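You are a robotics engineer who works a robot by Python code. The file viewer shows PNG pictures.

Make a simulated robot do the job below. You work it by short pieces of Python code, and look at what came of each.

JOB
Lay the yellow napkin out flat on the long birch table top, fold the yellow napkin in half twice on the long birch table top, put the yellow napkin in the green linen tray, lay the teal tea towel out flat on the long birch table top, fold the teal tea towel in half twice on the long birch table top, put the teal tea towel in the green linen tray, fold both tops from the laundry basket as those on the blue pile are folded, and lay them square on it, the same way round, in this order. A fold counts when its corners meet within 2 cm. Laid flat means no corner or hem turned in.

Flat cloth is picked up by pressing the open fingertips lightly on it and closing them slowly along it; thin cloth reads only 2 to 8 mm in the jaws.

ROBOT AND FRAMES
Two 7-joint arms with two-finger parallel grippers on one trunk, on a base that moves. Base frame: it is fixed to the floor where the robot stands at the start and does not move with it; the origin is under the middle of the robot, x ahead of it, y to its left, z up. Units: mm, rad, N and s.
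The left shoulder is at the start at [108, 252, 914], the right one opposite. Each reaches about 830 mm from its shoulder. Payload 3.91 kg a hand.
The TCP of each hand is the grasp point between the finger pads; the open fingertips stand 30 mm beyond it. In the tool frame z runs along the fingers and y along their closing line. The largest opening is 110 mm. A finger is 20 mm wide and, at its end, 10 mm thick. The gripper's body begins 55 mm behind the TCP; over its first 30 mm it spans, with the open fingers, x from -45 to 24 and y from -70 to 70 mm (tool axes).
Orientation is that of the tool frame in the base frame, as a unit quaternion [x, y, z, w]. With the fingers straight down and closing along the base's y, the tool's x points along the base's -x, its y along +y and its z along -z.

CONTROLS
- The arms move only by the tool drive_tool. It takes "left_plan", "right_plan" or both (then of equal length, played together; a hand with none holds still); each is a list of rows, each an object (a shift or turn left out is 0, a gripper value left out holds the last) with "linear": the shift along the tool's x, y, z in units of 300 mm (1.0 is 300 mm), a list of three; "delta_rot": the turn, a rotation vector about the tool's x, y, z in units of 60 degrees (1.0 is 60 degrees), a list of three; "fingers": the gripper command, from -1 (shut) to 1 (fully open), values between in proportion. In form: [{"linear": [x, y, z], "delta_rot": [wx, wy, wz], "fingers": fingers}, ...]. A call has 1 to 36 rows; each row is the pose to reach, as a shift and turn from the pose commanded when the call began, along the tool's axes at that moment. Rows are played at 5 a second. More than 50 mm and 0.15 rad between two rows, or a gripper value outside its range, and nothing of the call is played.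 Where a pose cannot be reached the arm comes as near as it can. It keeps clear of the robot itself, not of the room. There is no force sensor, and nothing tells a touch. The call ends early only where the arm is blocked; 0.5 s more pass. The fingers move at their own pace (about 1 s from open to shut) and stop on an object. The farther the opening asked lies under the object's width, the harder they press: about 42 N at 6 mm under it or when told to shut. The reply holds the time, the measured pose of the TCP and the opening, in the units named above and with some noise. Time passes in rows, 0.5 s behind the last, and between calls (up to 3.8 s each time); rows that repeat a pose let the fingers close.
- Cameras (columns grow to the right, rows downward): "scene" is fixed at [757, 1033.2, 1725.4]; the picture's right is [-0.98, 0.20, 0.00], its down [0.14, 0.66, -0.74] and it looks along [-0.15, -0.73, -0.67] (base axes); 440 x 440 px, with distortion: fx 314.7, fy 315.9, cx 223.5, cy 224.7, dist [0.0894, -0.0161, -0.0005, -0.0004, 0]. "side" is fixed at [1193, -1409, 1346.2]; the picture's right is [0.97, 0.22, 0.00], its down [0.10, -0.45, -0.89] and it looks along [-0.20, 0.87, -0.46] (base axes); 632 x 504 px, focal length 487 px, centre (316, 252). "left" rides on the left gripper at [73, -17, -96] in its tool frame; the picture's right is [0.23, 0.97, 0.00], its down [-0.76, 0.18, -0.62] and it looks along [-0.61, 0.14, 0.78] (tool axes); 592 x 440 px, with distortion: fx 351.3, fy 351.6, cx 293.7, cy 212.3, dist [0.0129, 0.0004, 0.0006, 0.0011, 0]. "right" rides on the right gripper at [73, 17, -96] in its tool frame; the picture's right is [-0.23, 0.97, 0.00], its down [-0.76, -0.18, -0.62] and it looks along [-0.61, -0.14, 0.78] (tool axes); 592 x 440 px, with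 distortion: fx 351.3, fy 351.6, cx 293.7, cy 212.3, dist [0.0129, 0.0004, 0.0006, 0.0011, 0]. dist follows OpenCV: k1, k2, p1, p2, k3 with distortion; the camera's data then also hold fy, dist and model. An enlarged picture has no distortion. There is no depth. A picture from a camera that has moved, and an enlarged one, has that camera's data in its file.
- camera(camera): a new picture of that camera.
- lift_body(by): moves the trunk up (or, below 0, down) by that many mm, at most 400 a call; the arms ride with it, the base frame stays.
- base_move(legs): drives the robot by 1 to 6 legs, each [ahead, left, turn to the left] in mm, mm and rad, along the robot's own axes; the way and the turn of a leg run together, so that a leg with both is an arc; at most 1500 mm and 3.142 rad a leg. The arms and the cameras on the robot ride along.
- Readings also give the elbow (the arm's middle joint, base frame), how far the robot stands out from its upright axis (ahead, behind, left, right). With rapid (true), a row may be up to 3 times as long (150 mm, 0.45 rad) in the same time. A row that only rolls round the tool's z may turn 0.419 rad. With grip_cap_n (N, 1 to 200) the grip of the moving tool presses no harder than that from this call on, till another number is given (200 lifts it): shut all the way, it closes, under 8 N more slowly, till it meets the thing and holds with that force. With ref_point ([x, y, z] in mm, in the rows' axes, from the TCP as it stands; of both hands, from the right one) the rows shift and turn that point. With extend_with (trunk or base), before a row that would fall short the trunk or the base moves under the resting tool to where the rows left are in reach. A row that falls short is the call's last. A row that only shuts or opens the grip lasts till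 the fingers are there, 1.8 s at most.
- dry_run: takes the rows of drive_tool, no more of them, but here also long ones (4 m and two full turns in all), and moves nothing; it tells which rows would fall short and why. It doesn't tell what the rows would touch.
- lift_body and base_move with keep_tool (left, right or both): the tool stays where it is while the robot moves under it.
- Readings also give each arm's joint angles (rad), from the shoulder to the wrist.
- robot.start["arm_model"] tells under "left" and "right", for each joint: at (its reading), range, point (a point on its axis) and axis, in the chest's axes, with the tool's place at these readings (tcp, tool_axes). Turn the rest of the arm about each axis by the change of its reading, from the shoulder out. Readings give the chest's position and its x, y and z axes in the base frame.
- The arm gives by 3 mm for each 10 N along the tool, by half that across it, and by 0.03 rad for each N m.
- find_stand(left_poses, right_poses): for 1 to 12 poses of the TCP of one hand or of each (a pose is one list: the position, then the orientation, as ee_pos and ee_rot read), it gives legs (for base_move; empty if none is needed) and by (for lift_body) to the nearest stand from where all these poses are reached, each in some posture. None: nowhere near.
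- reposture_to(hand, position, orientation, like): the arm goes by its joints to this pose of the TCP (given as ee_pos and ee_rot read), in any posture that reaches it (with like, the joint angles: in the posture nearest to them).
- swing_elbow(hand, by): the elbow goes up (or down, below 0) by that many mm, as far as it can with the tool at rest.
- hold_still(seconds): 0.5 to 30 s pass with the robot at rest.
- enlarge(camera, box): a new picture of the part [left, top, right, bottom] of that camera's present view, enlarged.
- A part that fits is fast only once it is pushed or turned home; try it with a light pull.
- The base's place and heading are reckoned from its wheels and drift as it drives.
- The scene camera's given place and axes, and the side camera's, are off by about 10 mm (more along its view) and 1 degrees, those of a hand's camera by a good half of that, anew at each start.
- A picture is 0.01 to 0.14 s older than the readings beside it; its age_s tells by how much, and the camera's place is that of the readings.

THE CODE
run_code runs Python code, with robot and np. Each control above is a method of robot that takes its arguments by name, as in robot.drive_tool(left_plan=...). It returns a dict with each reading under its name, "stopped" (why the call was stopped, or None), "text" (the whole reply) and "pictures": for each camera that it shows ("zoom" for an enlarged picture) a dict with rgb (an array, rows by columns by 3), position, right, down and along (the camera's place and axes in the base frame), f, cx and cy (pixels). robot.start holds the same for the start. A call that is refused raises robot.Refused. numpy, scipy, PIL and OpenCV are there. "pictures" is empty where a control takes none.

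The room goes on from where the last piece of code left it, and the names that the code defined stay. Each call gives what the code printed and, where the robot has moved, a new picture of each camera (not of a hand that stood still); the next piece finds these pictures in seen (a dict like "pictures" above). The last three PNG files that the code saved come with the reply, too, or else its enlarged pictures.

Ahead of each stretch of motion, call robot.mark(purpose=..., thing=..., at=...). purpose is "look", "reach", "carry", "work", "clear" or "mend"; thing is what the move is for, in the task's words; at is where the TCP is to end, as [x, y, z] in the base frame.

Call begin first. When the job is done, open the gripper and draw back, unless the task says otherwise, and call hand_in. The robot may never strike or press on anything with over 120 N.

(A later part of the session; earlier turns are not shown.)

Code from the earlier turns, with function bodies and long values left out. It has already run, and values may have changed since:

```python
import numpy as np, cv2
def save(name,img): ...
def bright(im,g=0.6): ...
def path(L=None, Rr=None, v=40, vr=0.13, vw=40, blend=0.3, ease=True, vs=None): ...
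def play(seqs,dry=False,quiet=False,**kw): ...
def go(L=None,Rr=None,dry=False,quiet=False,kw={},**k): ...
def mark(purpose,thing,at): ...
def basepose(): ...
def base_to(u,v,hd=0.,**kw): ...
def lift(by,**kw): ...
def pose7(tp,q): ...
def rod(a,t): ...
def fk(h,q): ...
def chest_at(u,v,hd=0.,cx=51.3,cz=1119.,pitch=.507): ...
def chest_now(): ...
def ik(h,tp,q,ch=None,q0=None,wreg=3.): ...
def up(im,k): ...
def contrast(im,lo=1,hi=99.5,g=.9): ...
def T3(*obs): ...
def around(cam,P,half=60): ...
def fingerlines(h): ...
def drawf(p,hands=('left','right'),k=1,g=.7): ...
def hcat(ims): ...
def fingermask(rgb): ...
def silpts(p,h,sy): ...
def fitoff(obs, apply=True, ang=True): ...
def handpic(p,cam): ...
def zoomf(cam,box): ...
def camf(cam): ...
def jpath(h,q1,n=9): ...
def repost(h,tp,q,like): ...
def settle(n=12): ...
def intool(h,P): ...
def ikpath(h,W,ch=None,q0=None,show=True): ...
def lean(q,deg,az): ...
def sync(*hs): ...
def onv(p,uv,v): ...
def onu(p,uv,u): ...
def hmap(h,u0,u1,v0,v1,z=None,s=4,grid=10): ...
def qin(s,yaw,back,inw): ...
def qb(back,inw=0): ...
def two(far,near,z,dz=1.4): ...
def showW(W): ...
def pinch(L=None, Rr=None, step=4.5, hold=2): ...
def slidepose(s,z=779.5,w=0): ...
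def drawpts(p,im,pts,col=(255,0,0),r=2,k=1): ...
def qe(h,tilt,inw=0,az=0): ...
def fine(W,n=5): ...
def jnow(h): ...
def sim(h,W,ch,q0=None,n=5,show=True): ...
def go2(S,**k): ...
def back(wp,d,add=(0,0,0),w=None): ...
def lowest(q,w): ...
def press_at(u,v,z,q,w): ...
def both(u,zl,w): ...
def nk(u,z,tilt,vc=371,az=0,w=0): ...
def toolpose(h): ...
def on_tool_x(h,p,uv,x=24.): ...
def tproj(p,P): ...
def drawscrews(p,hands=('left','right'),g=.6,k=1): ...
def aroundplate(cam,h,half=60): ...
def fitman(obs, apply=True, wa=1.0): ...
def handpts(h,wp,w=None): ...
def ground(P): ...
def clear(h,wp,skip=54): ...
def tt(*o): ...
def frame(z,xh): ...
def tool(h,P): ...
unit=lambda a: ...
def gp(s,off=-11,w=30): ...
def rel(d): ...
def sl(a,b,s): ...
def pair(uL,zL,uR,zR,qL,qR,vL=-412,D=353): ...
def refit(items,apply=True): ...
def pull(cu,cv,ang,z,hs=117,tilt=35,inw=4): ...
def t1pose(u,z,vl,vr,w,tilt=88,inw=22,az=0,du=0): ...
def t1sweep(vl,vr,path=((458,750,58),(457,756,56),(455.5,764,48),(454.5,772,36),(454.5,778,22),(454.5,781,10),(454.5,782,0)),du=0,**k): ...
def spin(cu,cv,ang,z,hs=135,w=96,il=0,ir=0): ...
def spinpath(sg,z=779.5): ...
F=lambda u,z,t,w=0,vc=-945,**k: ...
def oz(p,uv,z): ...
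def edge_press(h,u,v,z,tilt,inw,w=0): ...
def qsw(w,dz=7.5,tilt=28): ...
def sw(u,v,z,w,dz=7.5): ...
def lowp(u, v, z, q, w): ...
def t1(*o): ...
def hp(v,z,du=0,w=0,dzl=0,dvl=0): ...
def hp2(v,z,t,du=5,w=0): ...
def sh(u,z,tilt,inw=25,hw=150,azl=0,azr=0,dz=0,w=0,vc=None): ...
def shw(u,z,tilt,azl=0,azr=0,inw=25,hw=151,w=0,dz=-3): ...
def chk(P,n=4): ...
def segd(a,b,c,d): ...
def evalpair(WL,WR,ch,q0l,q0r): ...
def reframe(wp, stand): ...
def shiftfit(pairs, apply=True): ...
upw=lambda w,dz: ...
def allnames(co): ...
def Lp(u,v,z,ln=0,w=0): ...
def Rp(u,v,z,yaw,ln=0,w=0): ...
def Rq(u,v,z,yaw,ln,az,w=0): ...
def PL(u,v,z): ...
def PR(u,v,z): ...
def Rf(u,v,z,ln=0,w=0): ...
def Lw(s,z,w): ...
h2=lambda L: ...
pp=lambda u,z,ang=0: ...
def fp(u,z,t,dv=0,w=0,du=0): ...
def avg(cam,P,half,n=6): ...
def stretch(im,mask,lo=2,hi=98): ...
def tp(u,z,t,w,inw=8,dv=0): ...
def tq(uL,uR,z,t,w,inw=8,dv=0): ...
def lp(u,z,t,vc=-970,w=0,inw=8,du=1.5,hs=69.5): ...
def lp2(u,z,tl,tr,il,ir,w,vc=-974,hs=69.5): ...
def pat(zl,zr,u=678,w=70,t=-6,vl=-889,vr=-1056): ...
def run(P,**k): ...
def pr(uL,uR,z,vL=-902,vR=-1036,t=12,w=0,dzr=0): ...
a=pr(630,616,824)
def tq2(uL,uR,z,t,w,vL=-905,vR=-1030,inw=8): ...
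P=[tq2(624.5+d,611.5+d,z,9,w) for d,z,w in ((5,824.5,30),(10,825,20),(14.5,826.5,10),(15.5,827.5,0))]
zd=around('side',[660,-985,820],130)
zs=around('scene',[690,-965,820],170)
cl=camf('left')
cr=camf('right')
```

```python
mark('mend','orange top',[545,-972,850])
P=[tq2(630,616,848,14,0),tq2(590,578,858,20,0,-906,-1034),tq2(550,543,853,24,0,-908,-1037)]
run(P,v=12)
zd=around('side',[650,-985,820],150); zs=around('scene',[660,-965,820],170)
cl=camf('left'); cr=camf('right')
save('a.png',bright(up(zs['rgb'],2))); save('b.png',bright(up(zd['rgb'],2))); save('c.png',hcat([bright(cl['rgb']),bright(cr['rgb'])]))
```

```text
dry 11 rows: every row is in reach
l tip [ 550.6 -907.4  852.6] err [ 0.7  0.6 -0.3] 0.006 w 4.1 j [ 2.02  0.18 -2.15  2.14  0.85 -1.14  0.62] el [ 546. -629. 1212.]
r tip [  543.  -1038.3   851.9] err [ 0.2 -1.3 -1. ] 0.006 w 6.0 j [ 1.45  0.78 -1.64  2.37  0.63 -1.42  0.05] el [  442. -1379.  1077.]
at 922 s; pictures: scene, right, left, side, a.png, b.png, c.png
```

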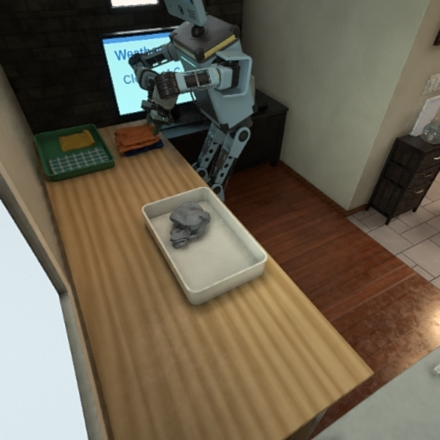

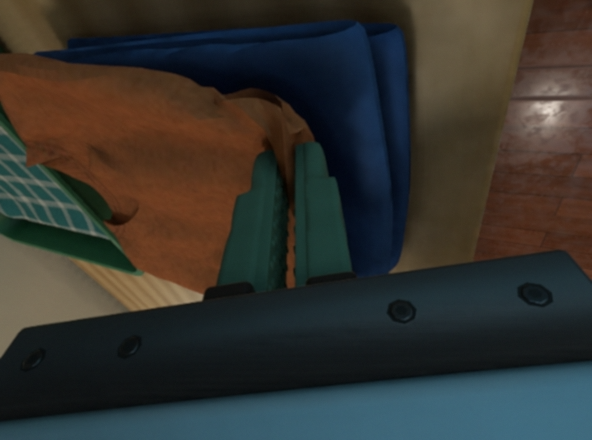

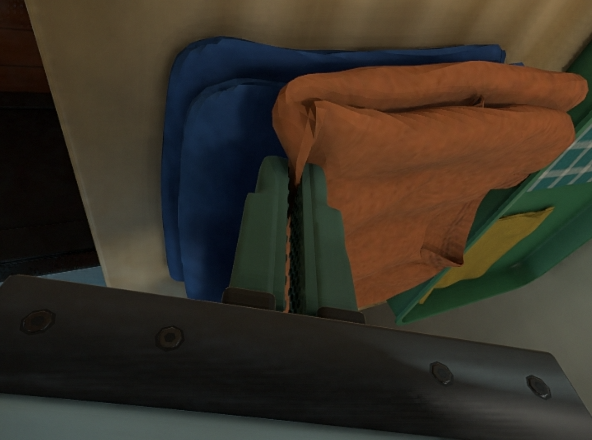

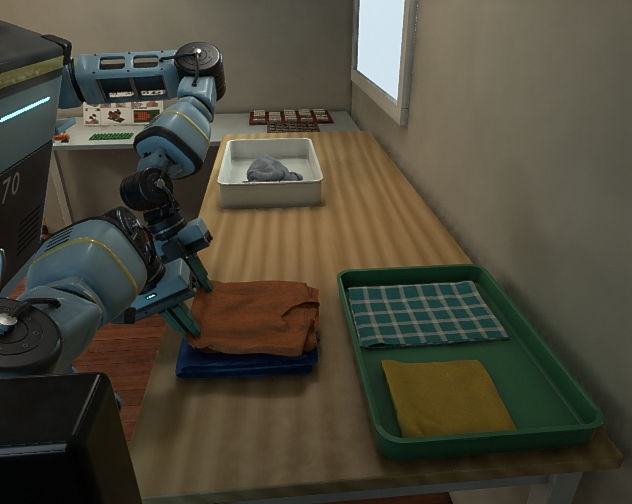

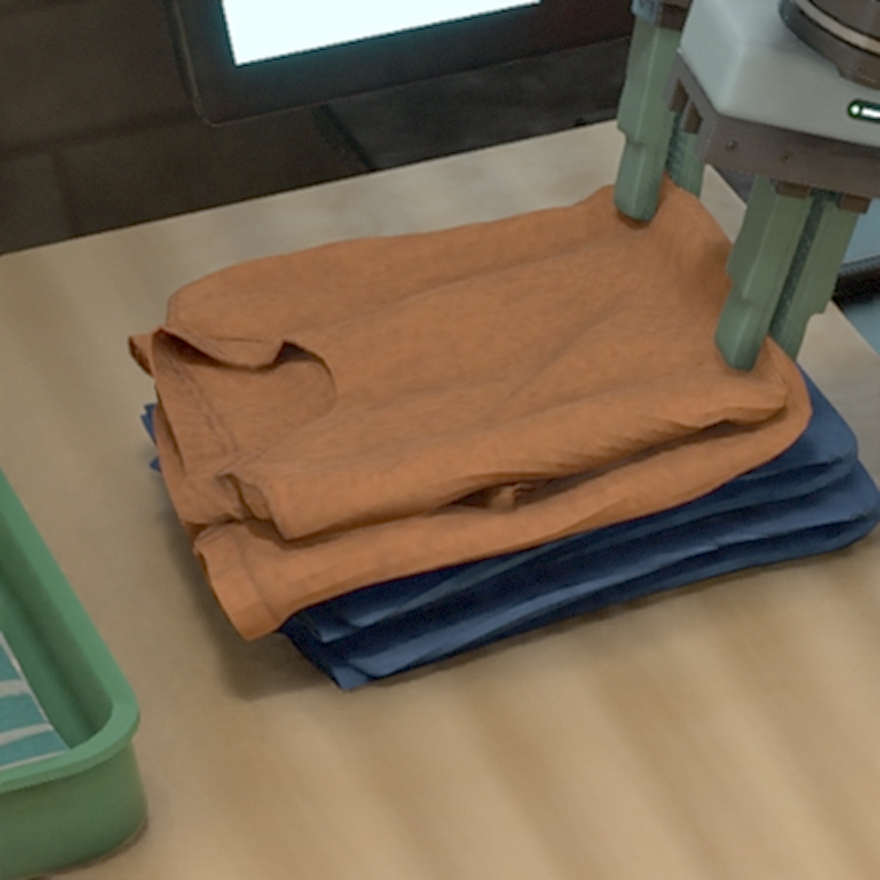

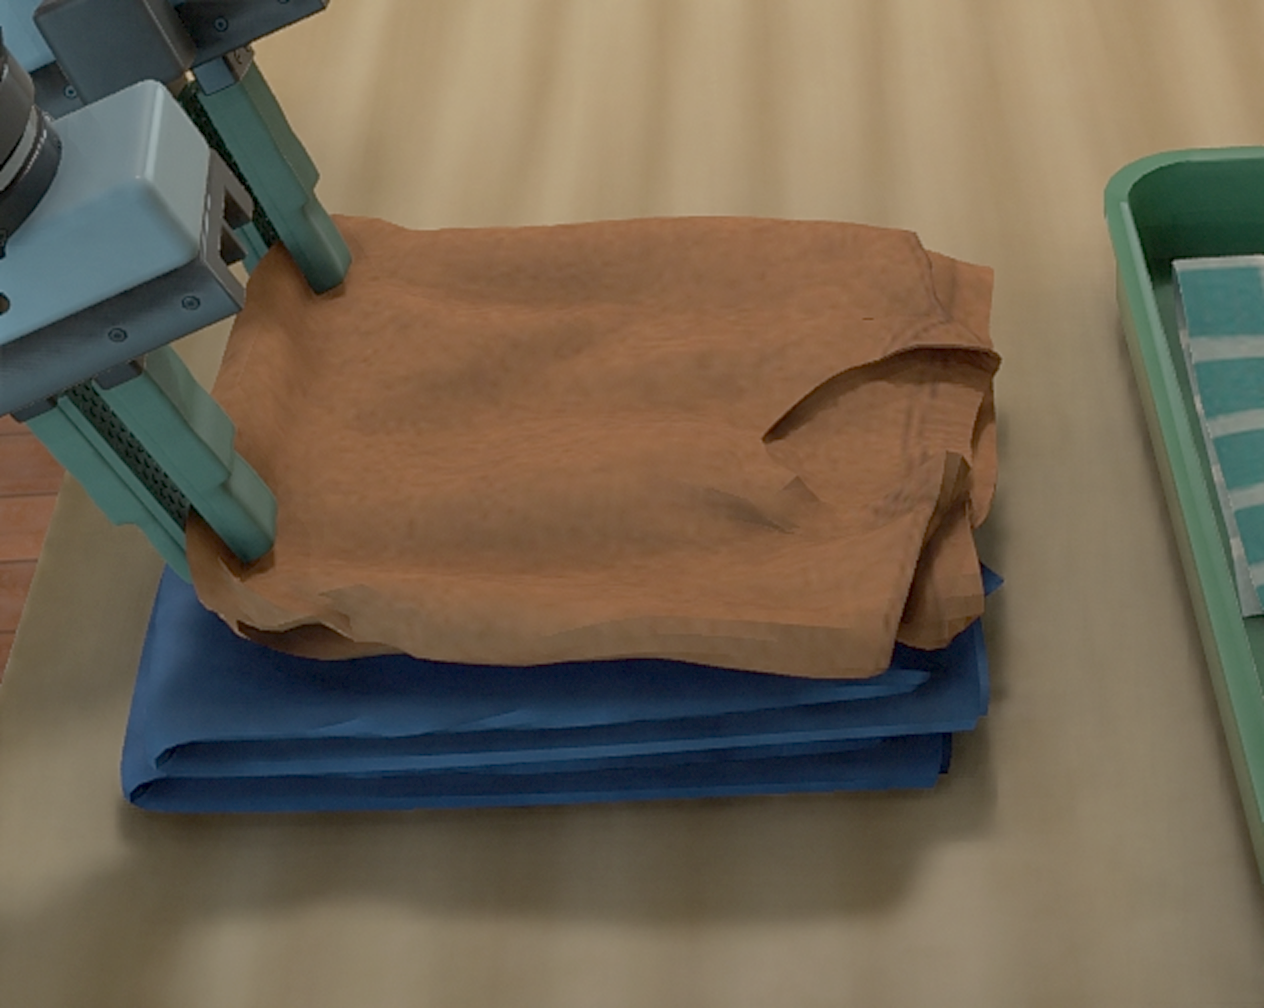

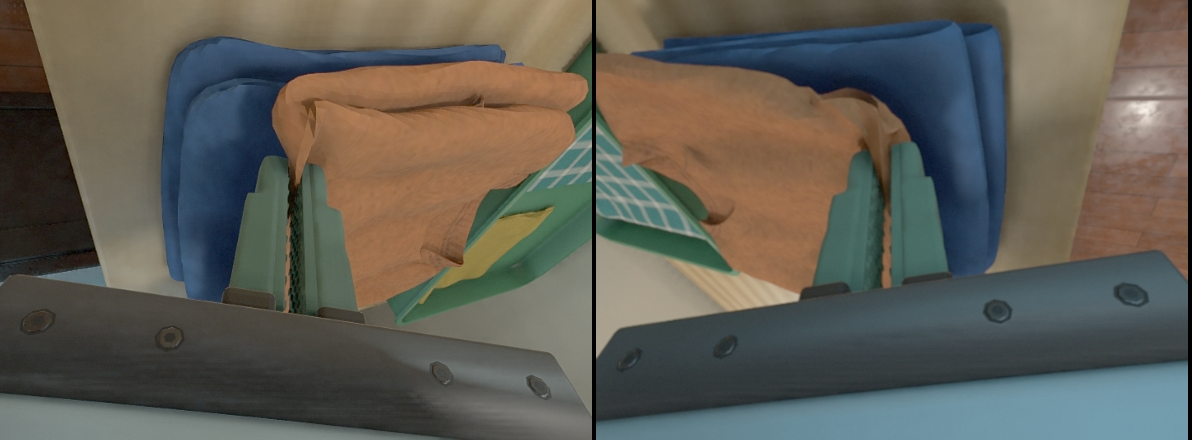

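```python
print('collarR',tt((zs,162,329),(zd,957,455)),'collarL',tt((zs,186,522),(zd,998,358)))
print('shR',tt((zs,172,298),(zd,886,672)),'shL',tt((zs,262,492),(zd,916,233)))
print('hemL top',tt((zs,195,548),(zd,993,269)),'hemL low',oz(zs,(248/2,640/2),820))
print('hemR',tt((zs,130,338),(zd,983,612)),oz(zd,(940/2,648/2),825))
print('neck',tt((zs,336,400),(zd,763,440)))
a=avg('scene',[745,-960,835],42,4); b=avg('side',[740,-990,830],75,4)
save('a.png',bright(up(a['rgb'].astype(np.uint8),2),0.45)); save('b.png',bright(up(b['rgb'].astype(np.uint8),2),0.45))
```

```text
collarR (array([  742.4, -1023.1,   858.7]), array([1.4, 1.4])) collarL (array([ 764.6, -931.4,  829.3]), array([0.1, 0.1]))
shR (array([  721. , -1090.3,   837.3]), array([2.1, 2.1])) shL (array([ 742. , -893.6,  853.8]), array([0.1, 0.1]))
hemL top (array([ 768.2, -893.9,  838.7]), array([1.4, 1.4])) hemL low [ 765.6 -854.8  820. ]
hemR (array([  746.6, -1066.5,   836.8]), array([0.4, 0.4])) [  735.3 -1066.4   825. ]
neck (array([ 690.6, -980.3,  837. ]), array([1.1, 1.1]))
at 922 s; pictures: a.png, b.png
```

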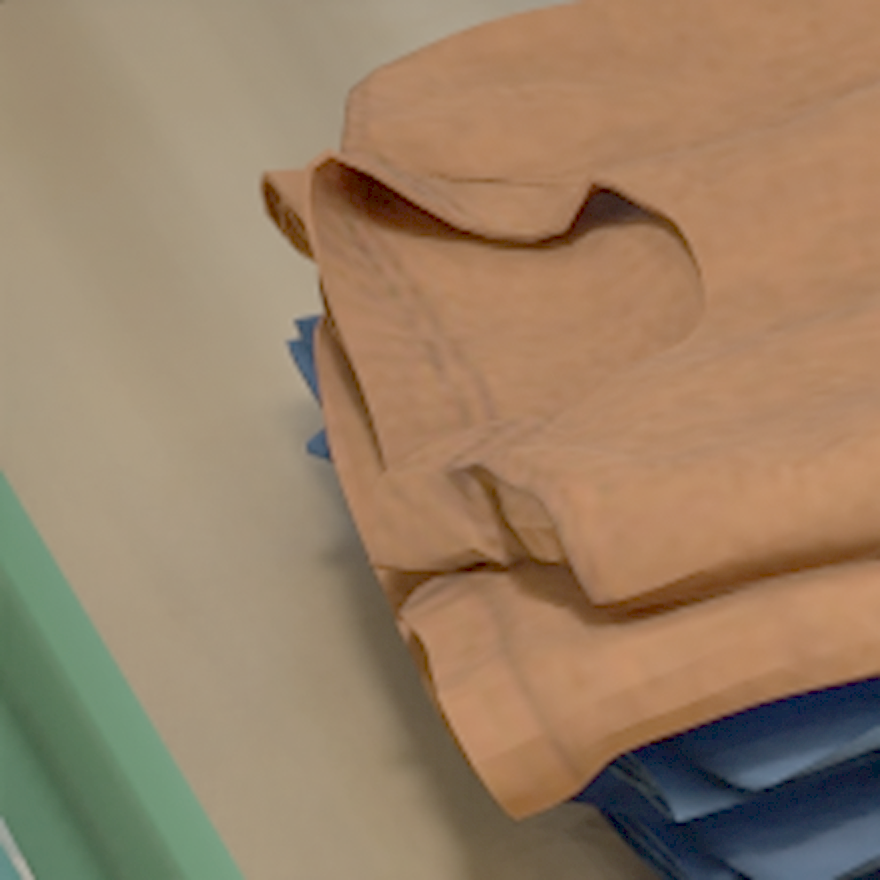

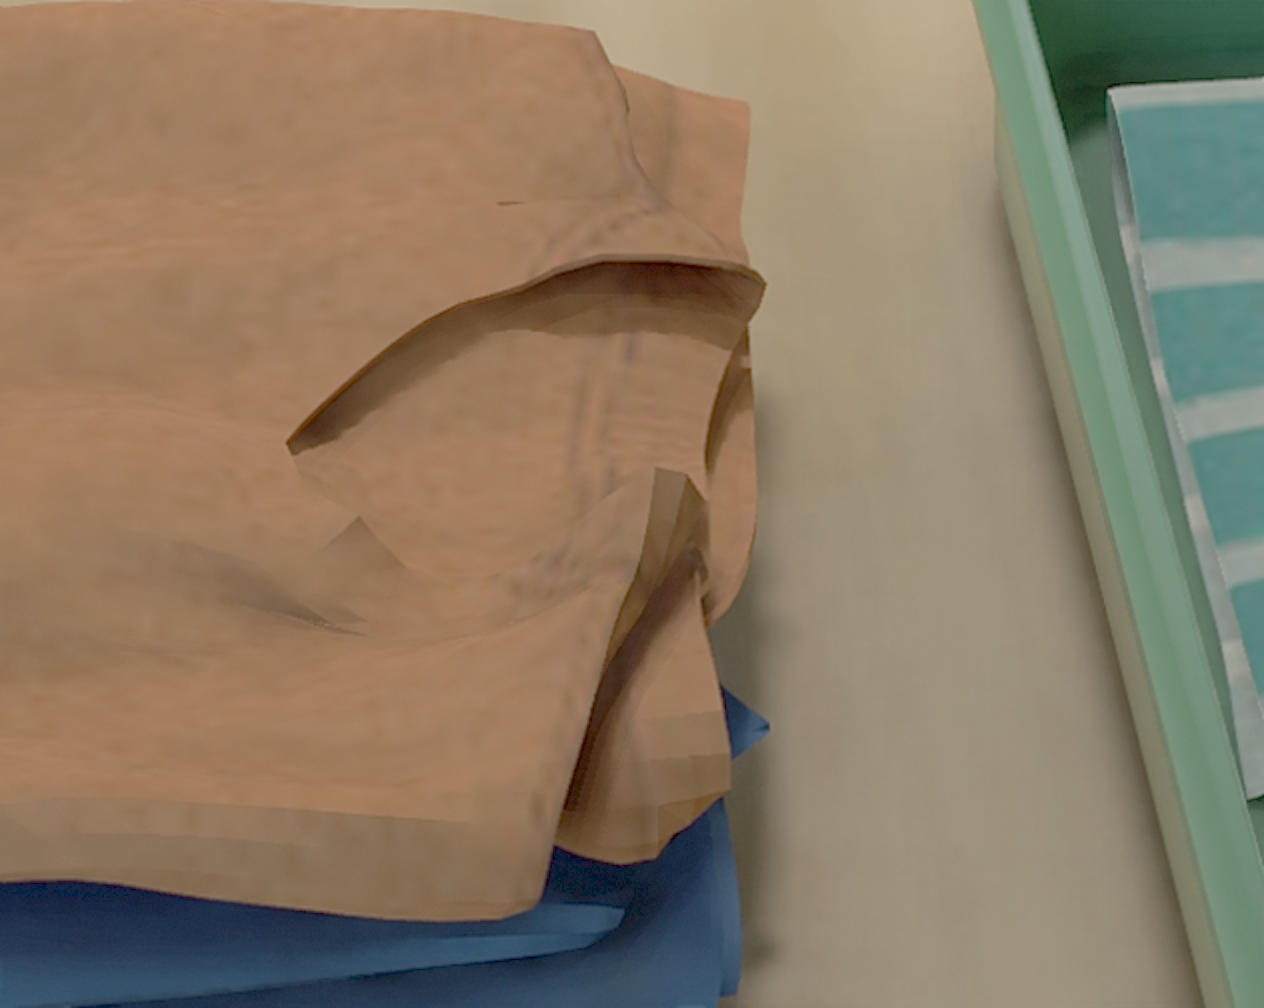

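```python
def tq3(uL,uR,z,tl,tr,w,vL=-908,vR=-1038,il=8,ir=8):
    return ((np.array([uL,vL,z]),qe('left',tl,il),w),(np.array([uR,vR,z]),qe('right',tr,ir),w))
mark('mend','orange top',[526,-973,835])
P=[tq3(530,539,848,26,22,0),tq3(520,533,835,30,24,0)]
run(P,v=7)
zd=around('side',[650,-985,820],150); zs=around('scene',[660,-965,820],170)
cl=camf('left'); cr=camf('right')
save('a.png',bright(up(zs['rgb'],2))); save('b.png',bright(up(zd['rgb'],2))); save('c.png',hcat([bright(cl['rgb']),bright(cr['rgb'])]))
```

```text
dry 7 rows: every row is in reach
l tip [ 519.  -908.2  835.1] err [-0.9 -0.2  0.2] 0.004 w 3.6 j [ 1.95  0.09 -2.21  2.21  0.66 -1.31  0.81] el [ 547. -653. 1184.]
r tip [  532.4 -1039.    834.9] err [-0.5 -1.2 -0.1] 0.005 w 6.0 j [ 1.41  0.78 -1.67  2.37  0.56 -1.4   0.07] el [  433. -1378.  1065.]
at 924 s; pictures: scene, right, left, side, a.png, b.png, c.png
```

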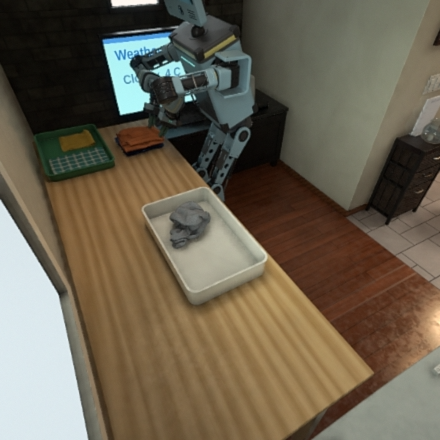

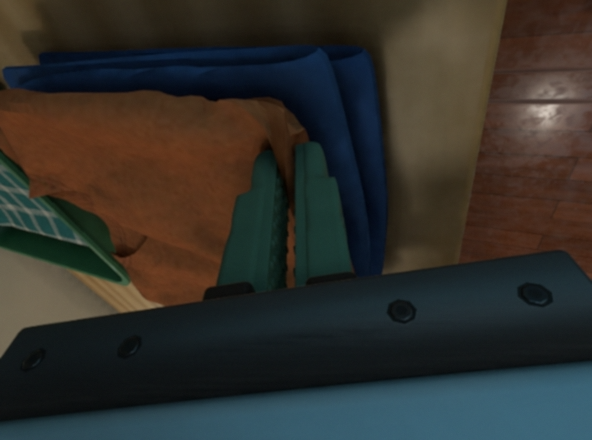

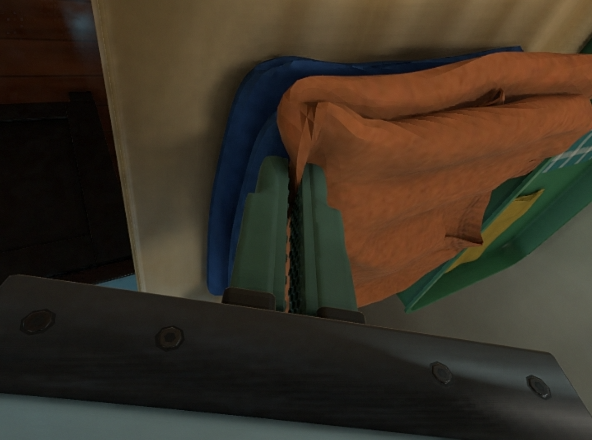

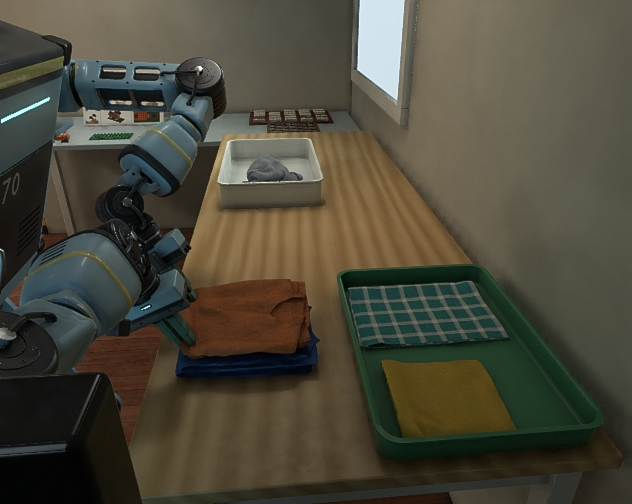

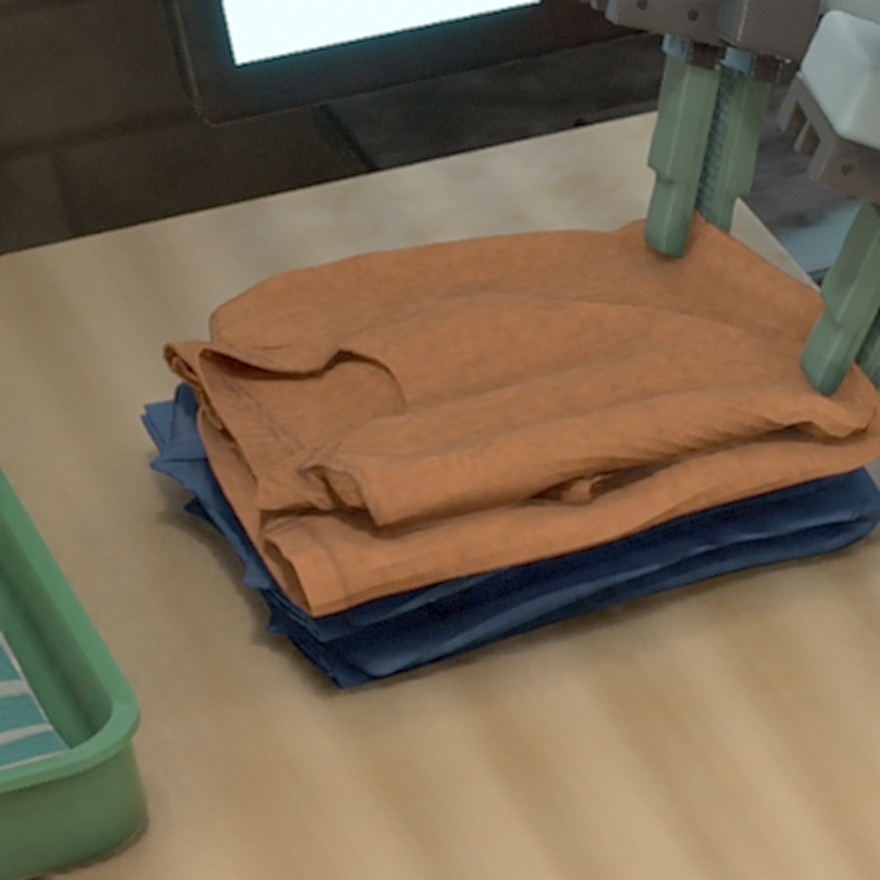

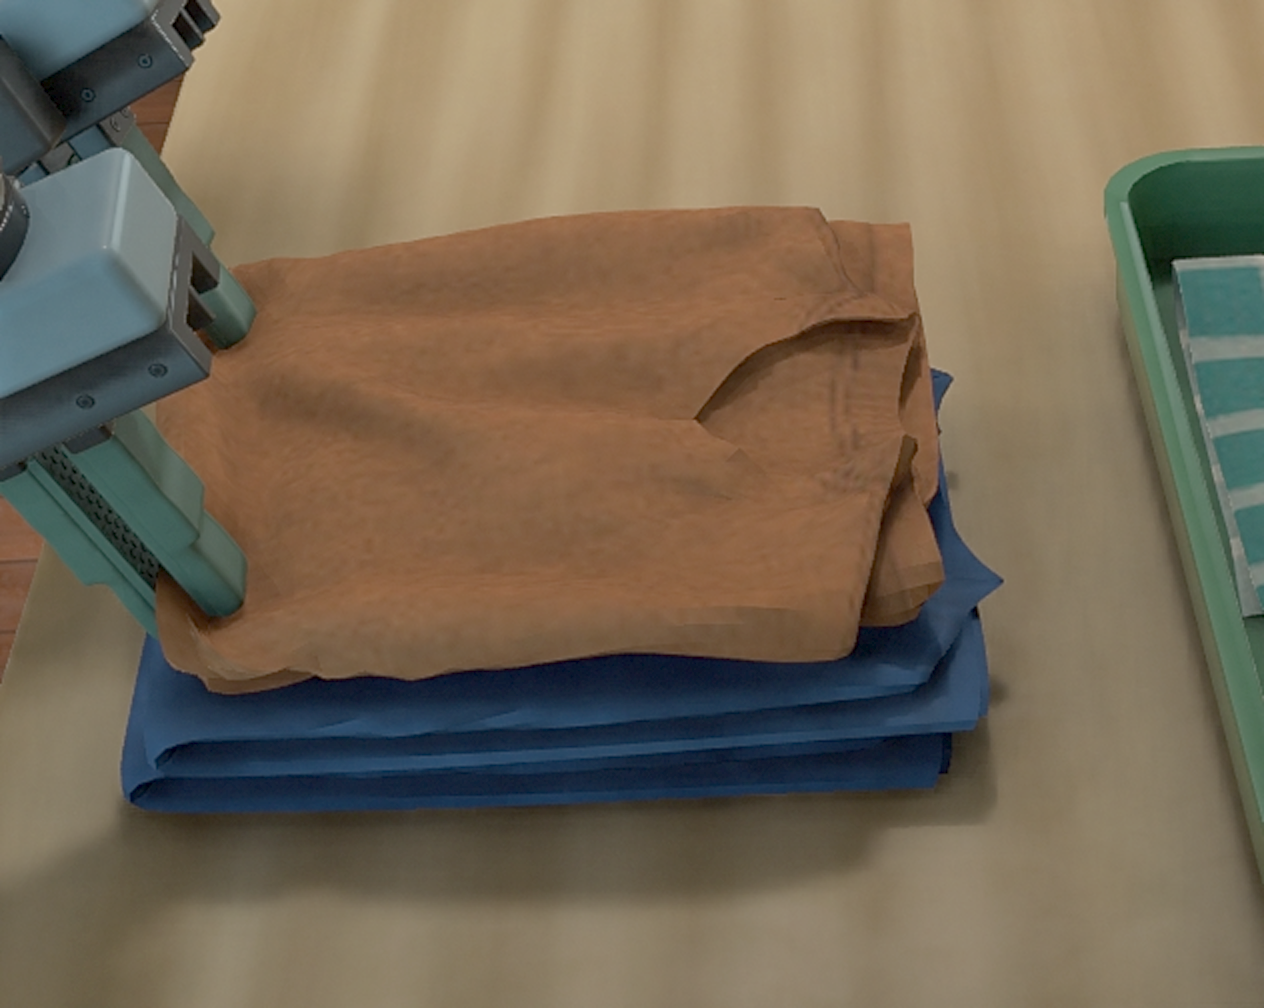

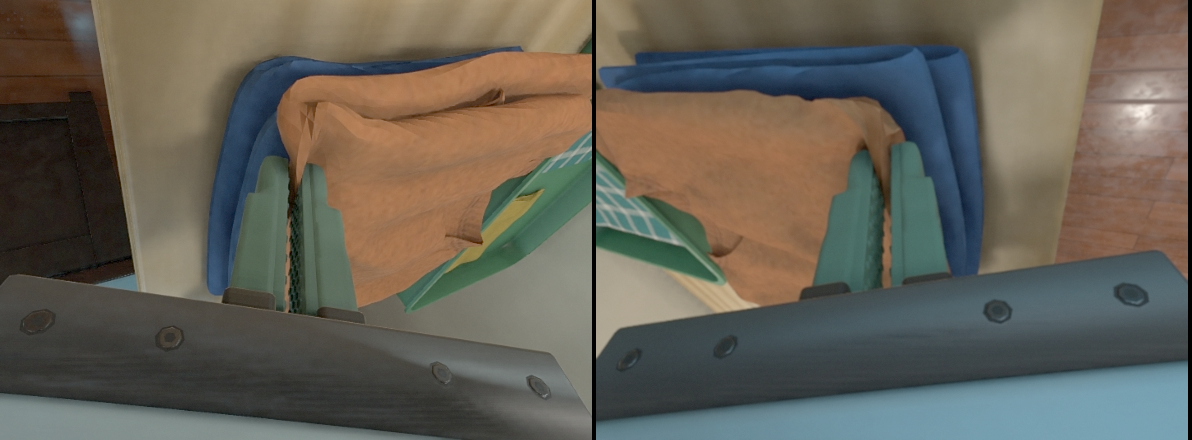

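```python
mark('mend','orange top',[690,-980,880])
P=[tq3(519,532,839,30,24,20),tq3(510,524,852,28,20,22),tq3(516,530,880,18,10,20),tq3(600,604,892,10,8,8,-900,-1055),tq3(686,688,882,4,4,0,-893,-1066,il=6,ir=6)]
print(chk(P))
run(P,v=24,vw=10)
zd=around('side',[650,-985,820],150); zs=around('scene',[660,-965,820],170)
cl=camf('left'); cr=camf('right')
save('a.png',bright(up(zs['rgb'],2))); save('b.png',bright(up(zd['rgb'],2))); save('c.png',hcat([bright(cl['rgb']),bright(cr['rgb'])]))
```

```text
[('left', 12.8, (49.3, array([ 517., -895.,  861.]))), ('right', 14.6, (36.9, array([  504., -1051.,   849.])))]
dry 13 rows: every row is in reach
l tip [ 684.8 -894.5  881.7] err [-1.1 -1.6 -0.3] 0.005 w 0.0 j [ 2.02  0.22 -2.    1.49  1.67 -1.06 -0.34] el [ 545. -612. 1212.]
r tip [  687.3 -1067.3   881.4] err [-0.7 -1.4 -0.6] 0.006 w 0.2 j [ 1.66  0.64 -1.48  1.67  1.34 -1.39 -0.55] el [  486. -1338.  1123.]
at 928 s; pictures: scene, right, left, side, a.png, b.png, c.png
```

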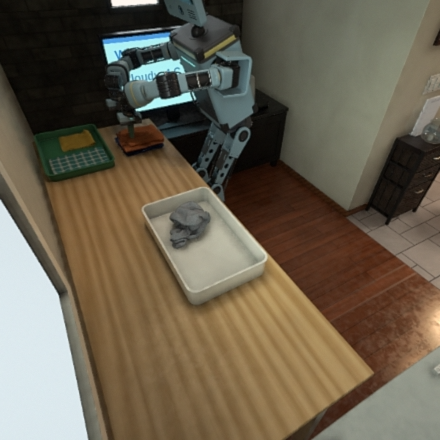

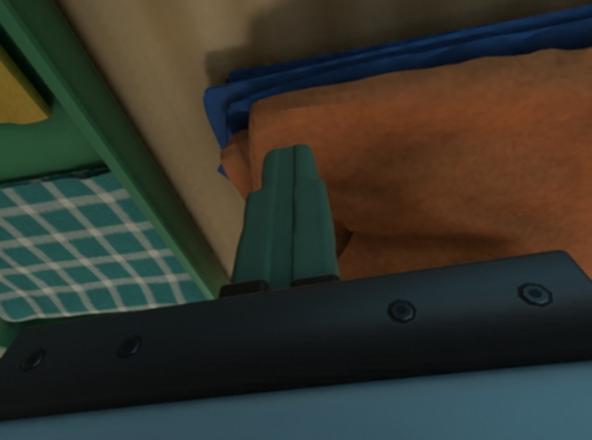

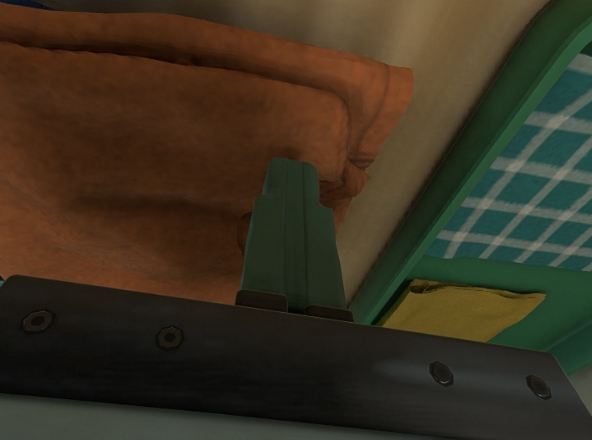

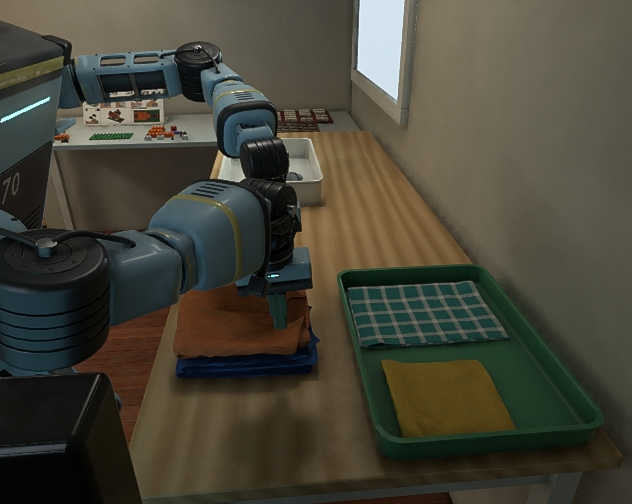

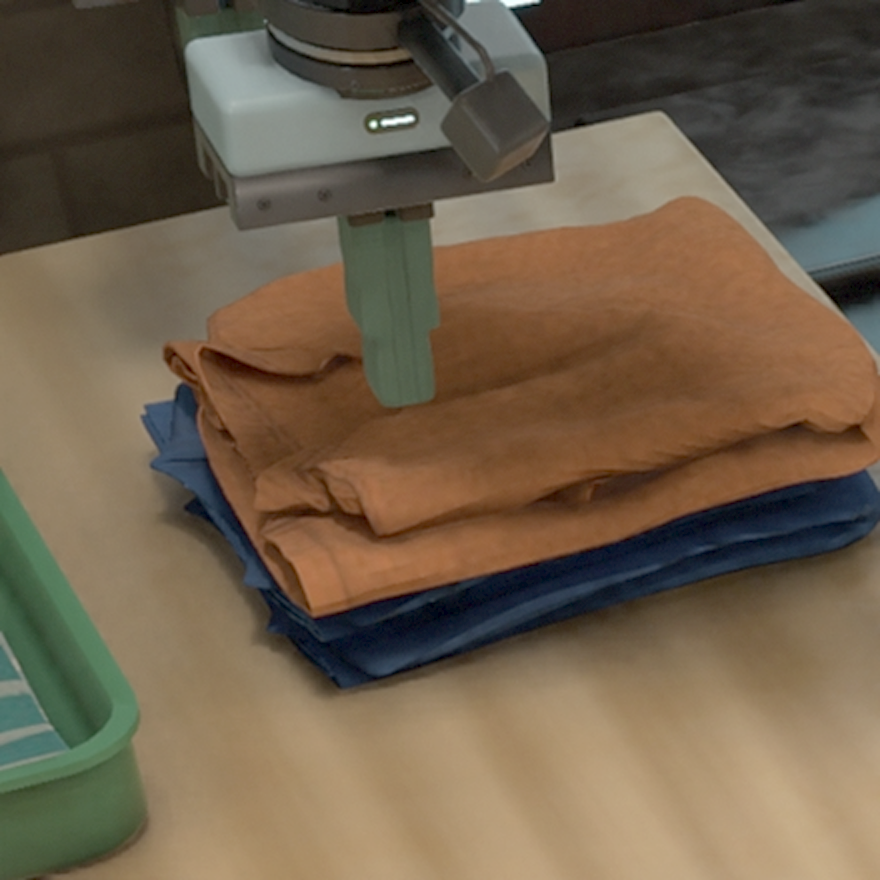

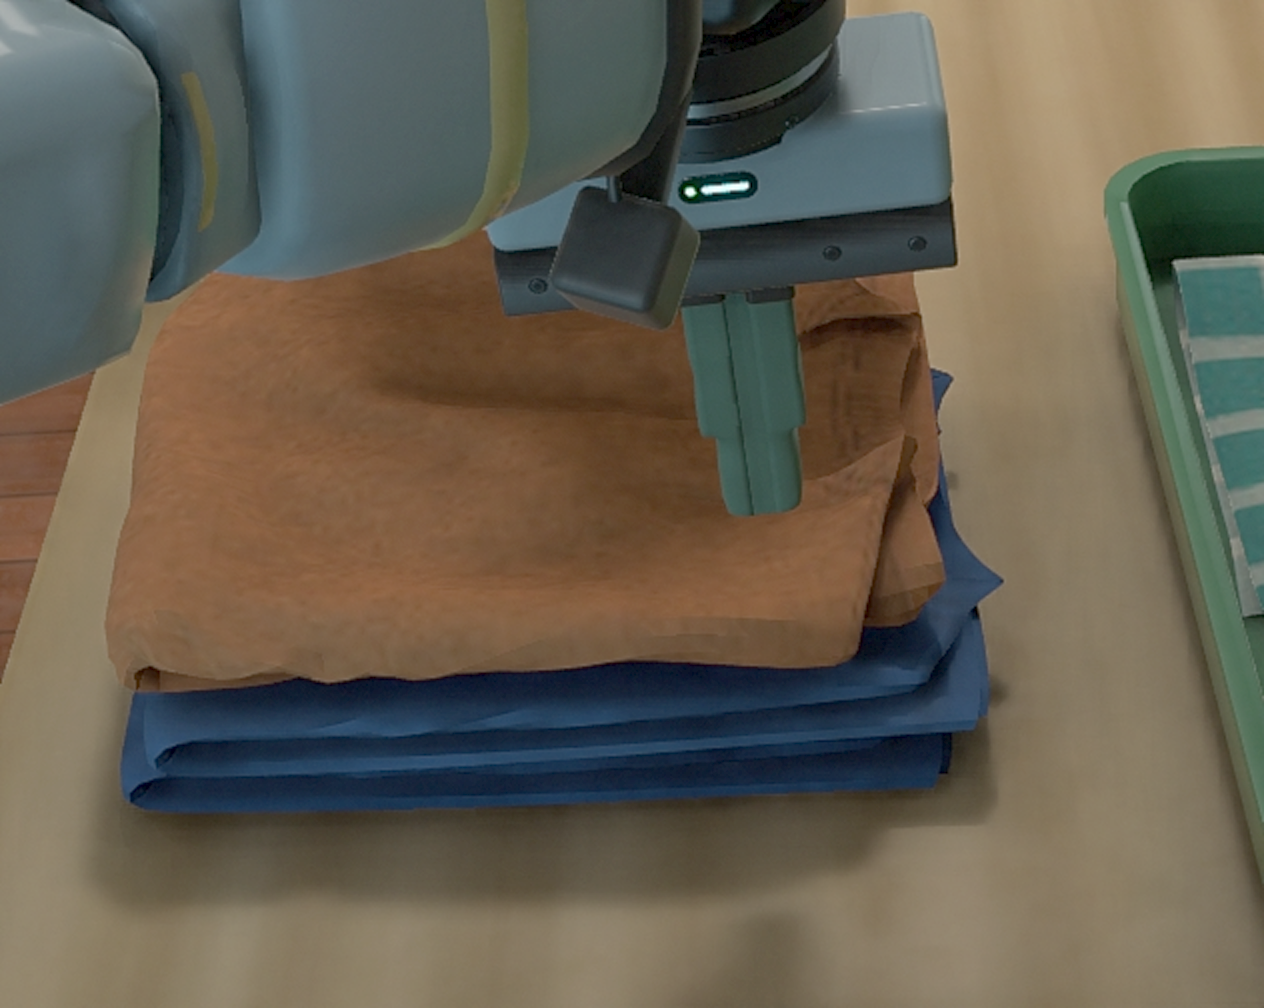

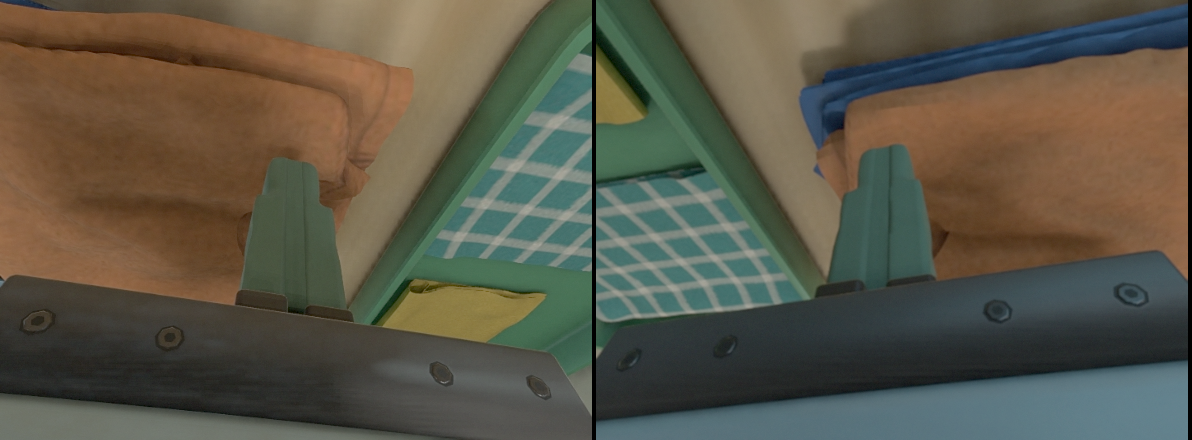

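```python
def ps(du,dv,zl,zr): return ((np.array([691+du,-894+dv,zl]),qe('left',4,6),0),(np.array([693+du,-1059+dv,zr]),qe('right',4,6),0))
mark('mend','orange top',[714,-963,830])
run([ps(0,0,850,850)],v=14)
run([ps(0,0,829.5,829)],v=6)
run([ps(22,14,829.5,829)],v=5)
zd=around('side',[650,-985,820],150); zs=around('scene',[660,-965,820],170)
cl=camf('left'); cr=camf('right')
save('a.png',bright(up(zs['rgb'],2))); save('b.png',bright(up(zd['rgb'],2))); save('c.png',hcat([bright(cl['rgb']),bright(cr['rgb'])]))
```

```text
dry 4 rows: every row is in reach
l tip [ 690.7 -895.8  850.9] err [-0.3 -1.9  0.9] 0.005 w 0.0 j [ 1.96  0.2  -2.01  1.42  1.64 -1.03 -0.36] el [ 545. -622. 1191.]
r tip [  692.5 -1061.6   849.2] err [-0.6 -2.6 -0.8] 0.003 w 0.2 j [ 1.61  0.6  -1.5   1.6   1.3  -1.35 -0.57] el [  491. -1328.  1107.]
dry 5 rows: every row is in reach
l tip [ 689.9 -894.4  832.1] err [-1.  -0.5  2.6] 0.007 w 0.0 j [ 1.93  0.18 -2.04  1.4   1.64 -1.   -0.38] el [ 545. -627. 1182.]
r tip [  692.9 -1060.2   828.9] err [-0.2 -1.2 -0.1] 0.003 w 0.2 j [ 1.57  0.59 -1.51  1.58  1.28 -1.31 -0.58] el [  489. -1323.  1097.]
dry 7 rows: every row is in reach
l tip [ 711.3 -880.4  830.7] err [-1.5 -0.4  1.2] 0.007 w 0.0 j [ 1.91  0.2  -2.02  1.32  1.66 -1.01 -0.47] el [ 545. -622. 1177.]
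r tip [  713.8 -1046.5   827.9] err [-1.2 -1.6 -1.1] 0.006 w 0.2 j [ 1.58  0.51 -1.5   1.46  1.29 -1.32 -0.62] el [  499. -1303.  1092.]
at 933 s; pictures: scene, right, left, side, a.png, b.png, c.png
```

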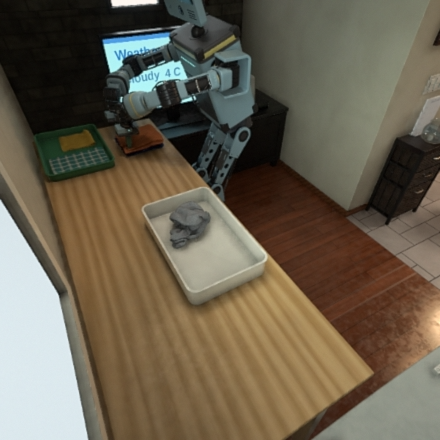

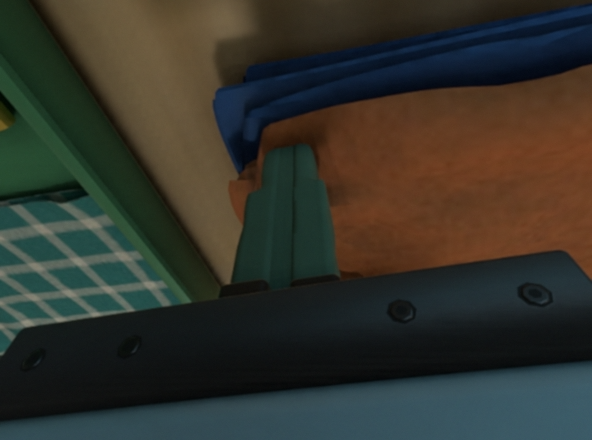

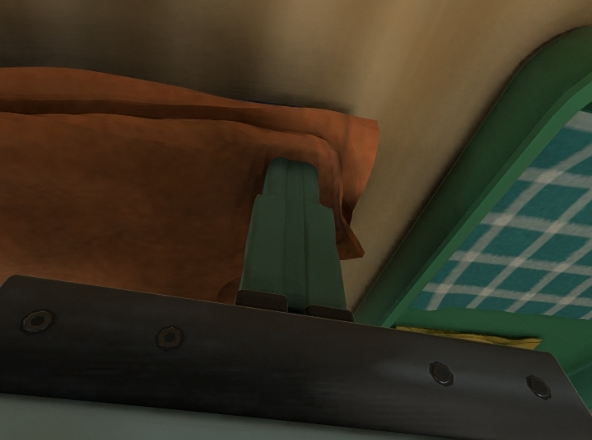

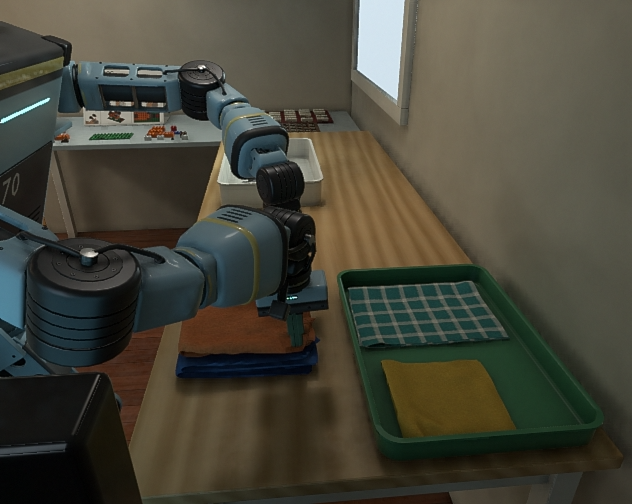

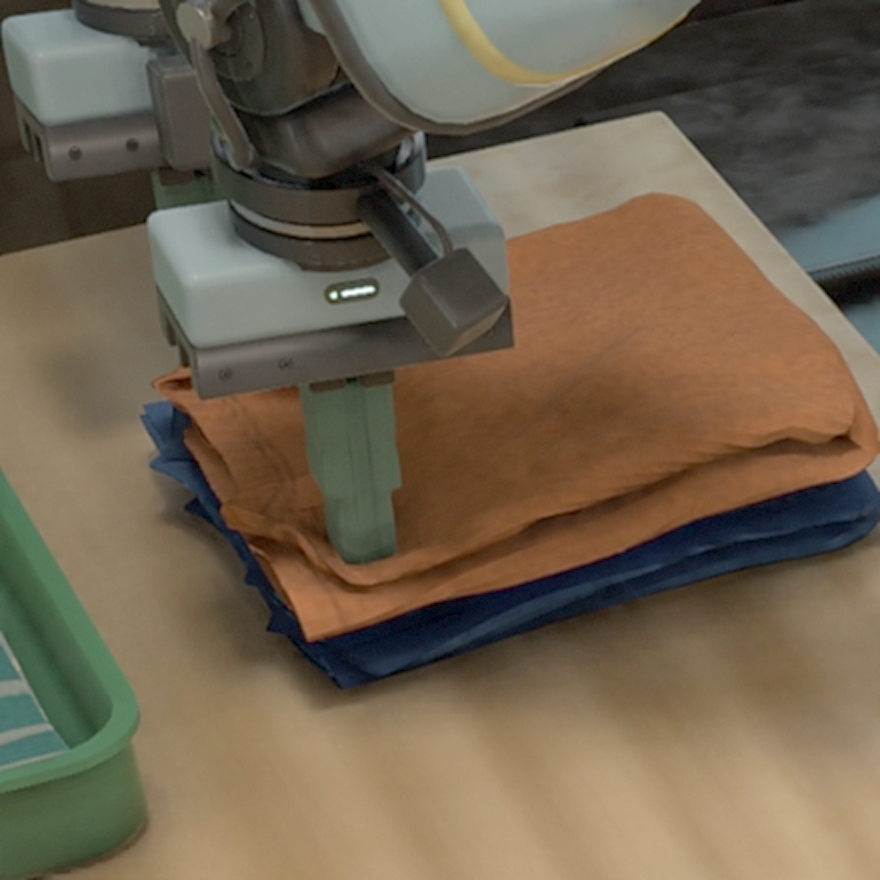

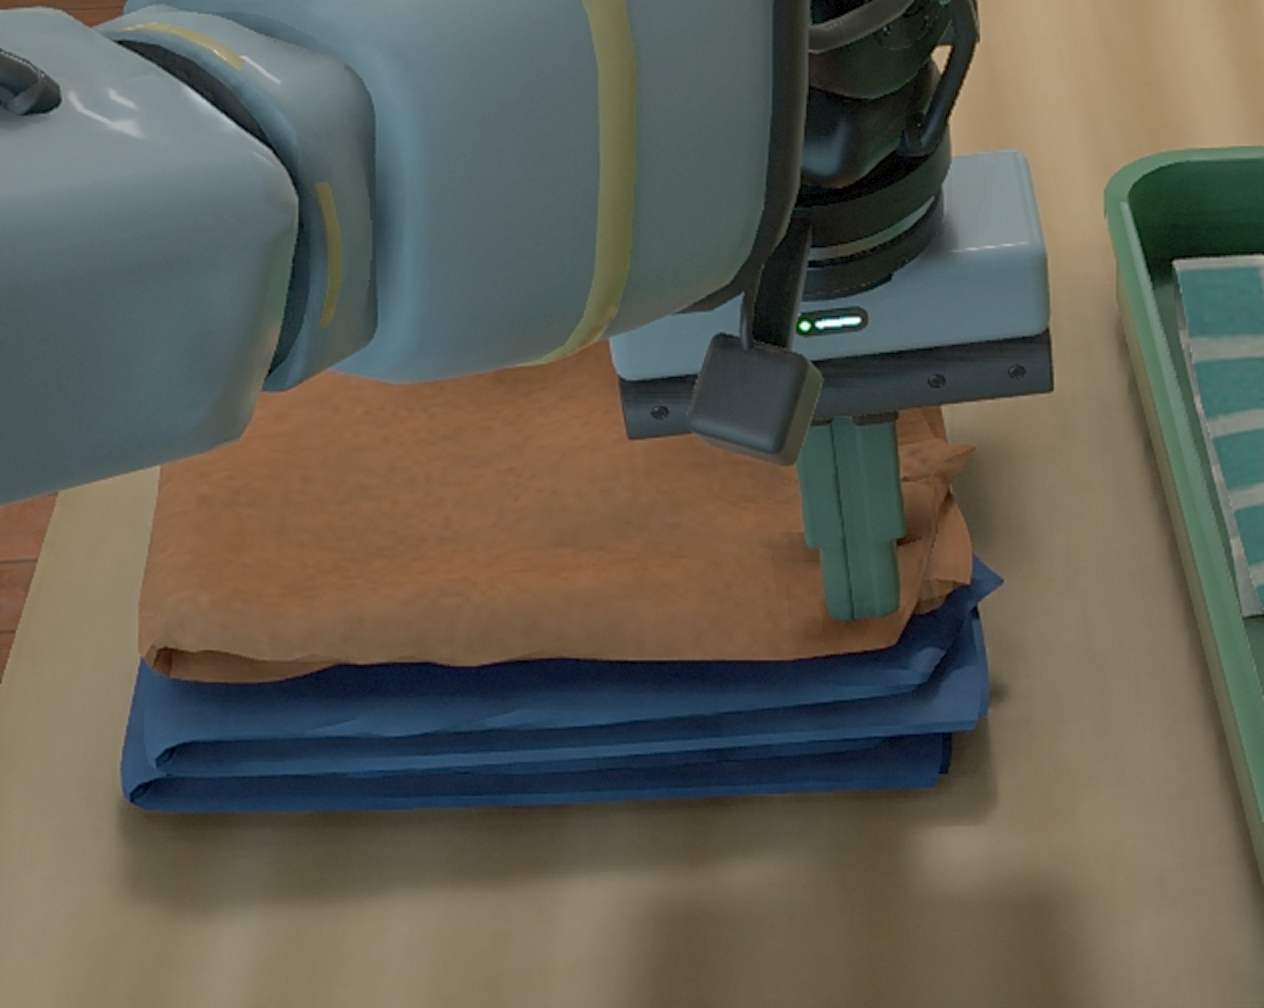

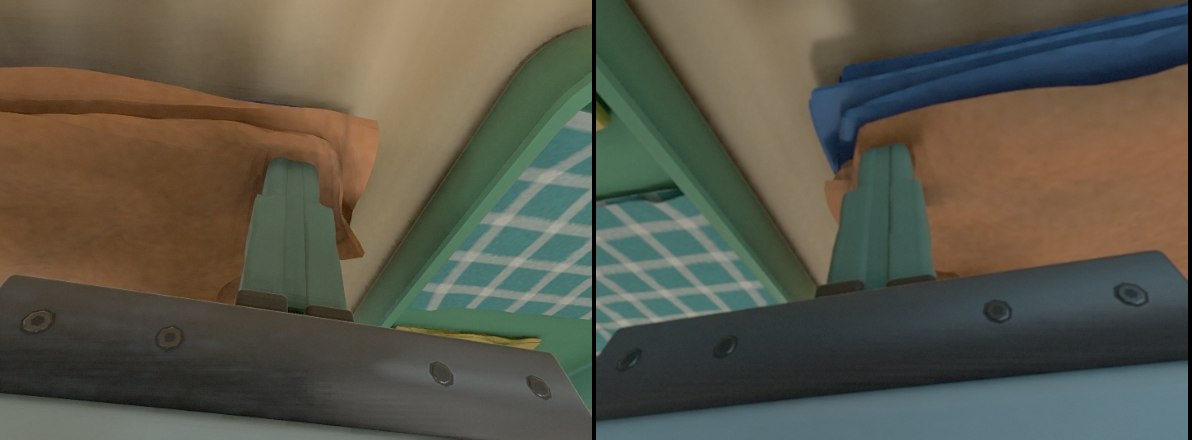

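```python
mark('clear','orange top',[640,-963,905])
P=[ps(22,14,862,862),tq3(650,650,905,10,10,10,-880,-1045)]
run(P,v=20)
zd=around('side',[650,-985,820],150); zs=around('scene',[660,-965,820],170)
cl=camf('left'); cr=camf('right')
save('a.png',bright(up(zs['rgb'],2))); save('b.png',bright(up(zd['rgb'],2))); save('c.png',np.vstack([bright(up(cl['rgb'],2))[:600],bright(up(cr['rgb'],2))[:600]]))
```

```text
dry 7 rows: every row is in reach
l tip [ 650.5 -880.2  905.7] err [ 0.4 -0.1  0.6] 0.005 w 10.0 j [ 2.12  0.33 -2.03  1.79  1.5  -0.98 -0.1 ] el [ 531. -576. 1244.]
r tip [  648.9 -1045.4   904. ] err [-1.3 -0.3 -1.1] 0.007 w 10.0 j [ 1.65  0.7  -1.46  1.93  1.23 -1.39 -0.35] el [  476. -1355.  1124.]
at 935 s; pictures: scene, right, left, side, a.png, b.png, c.png
```

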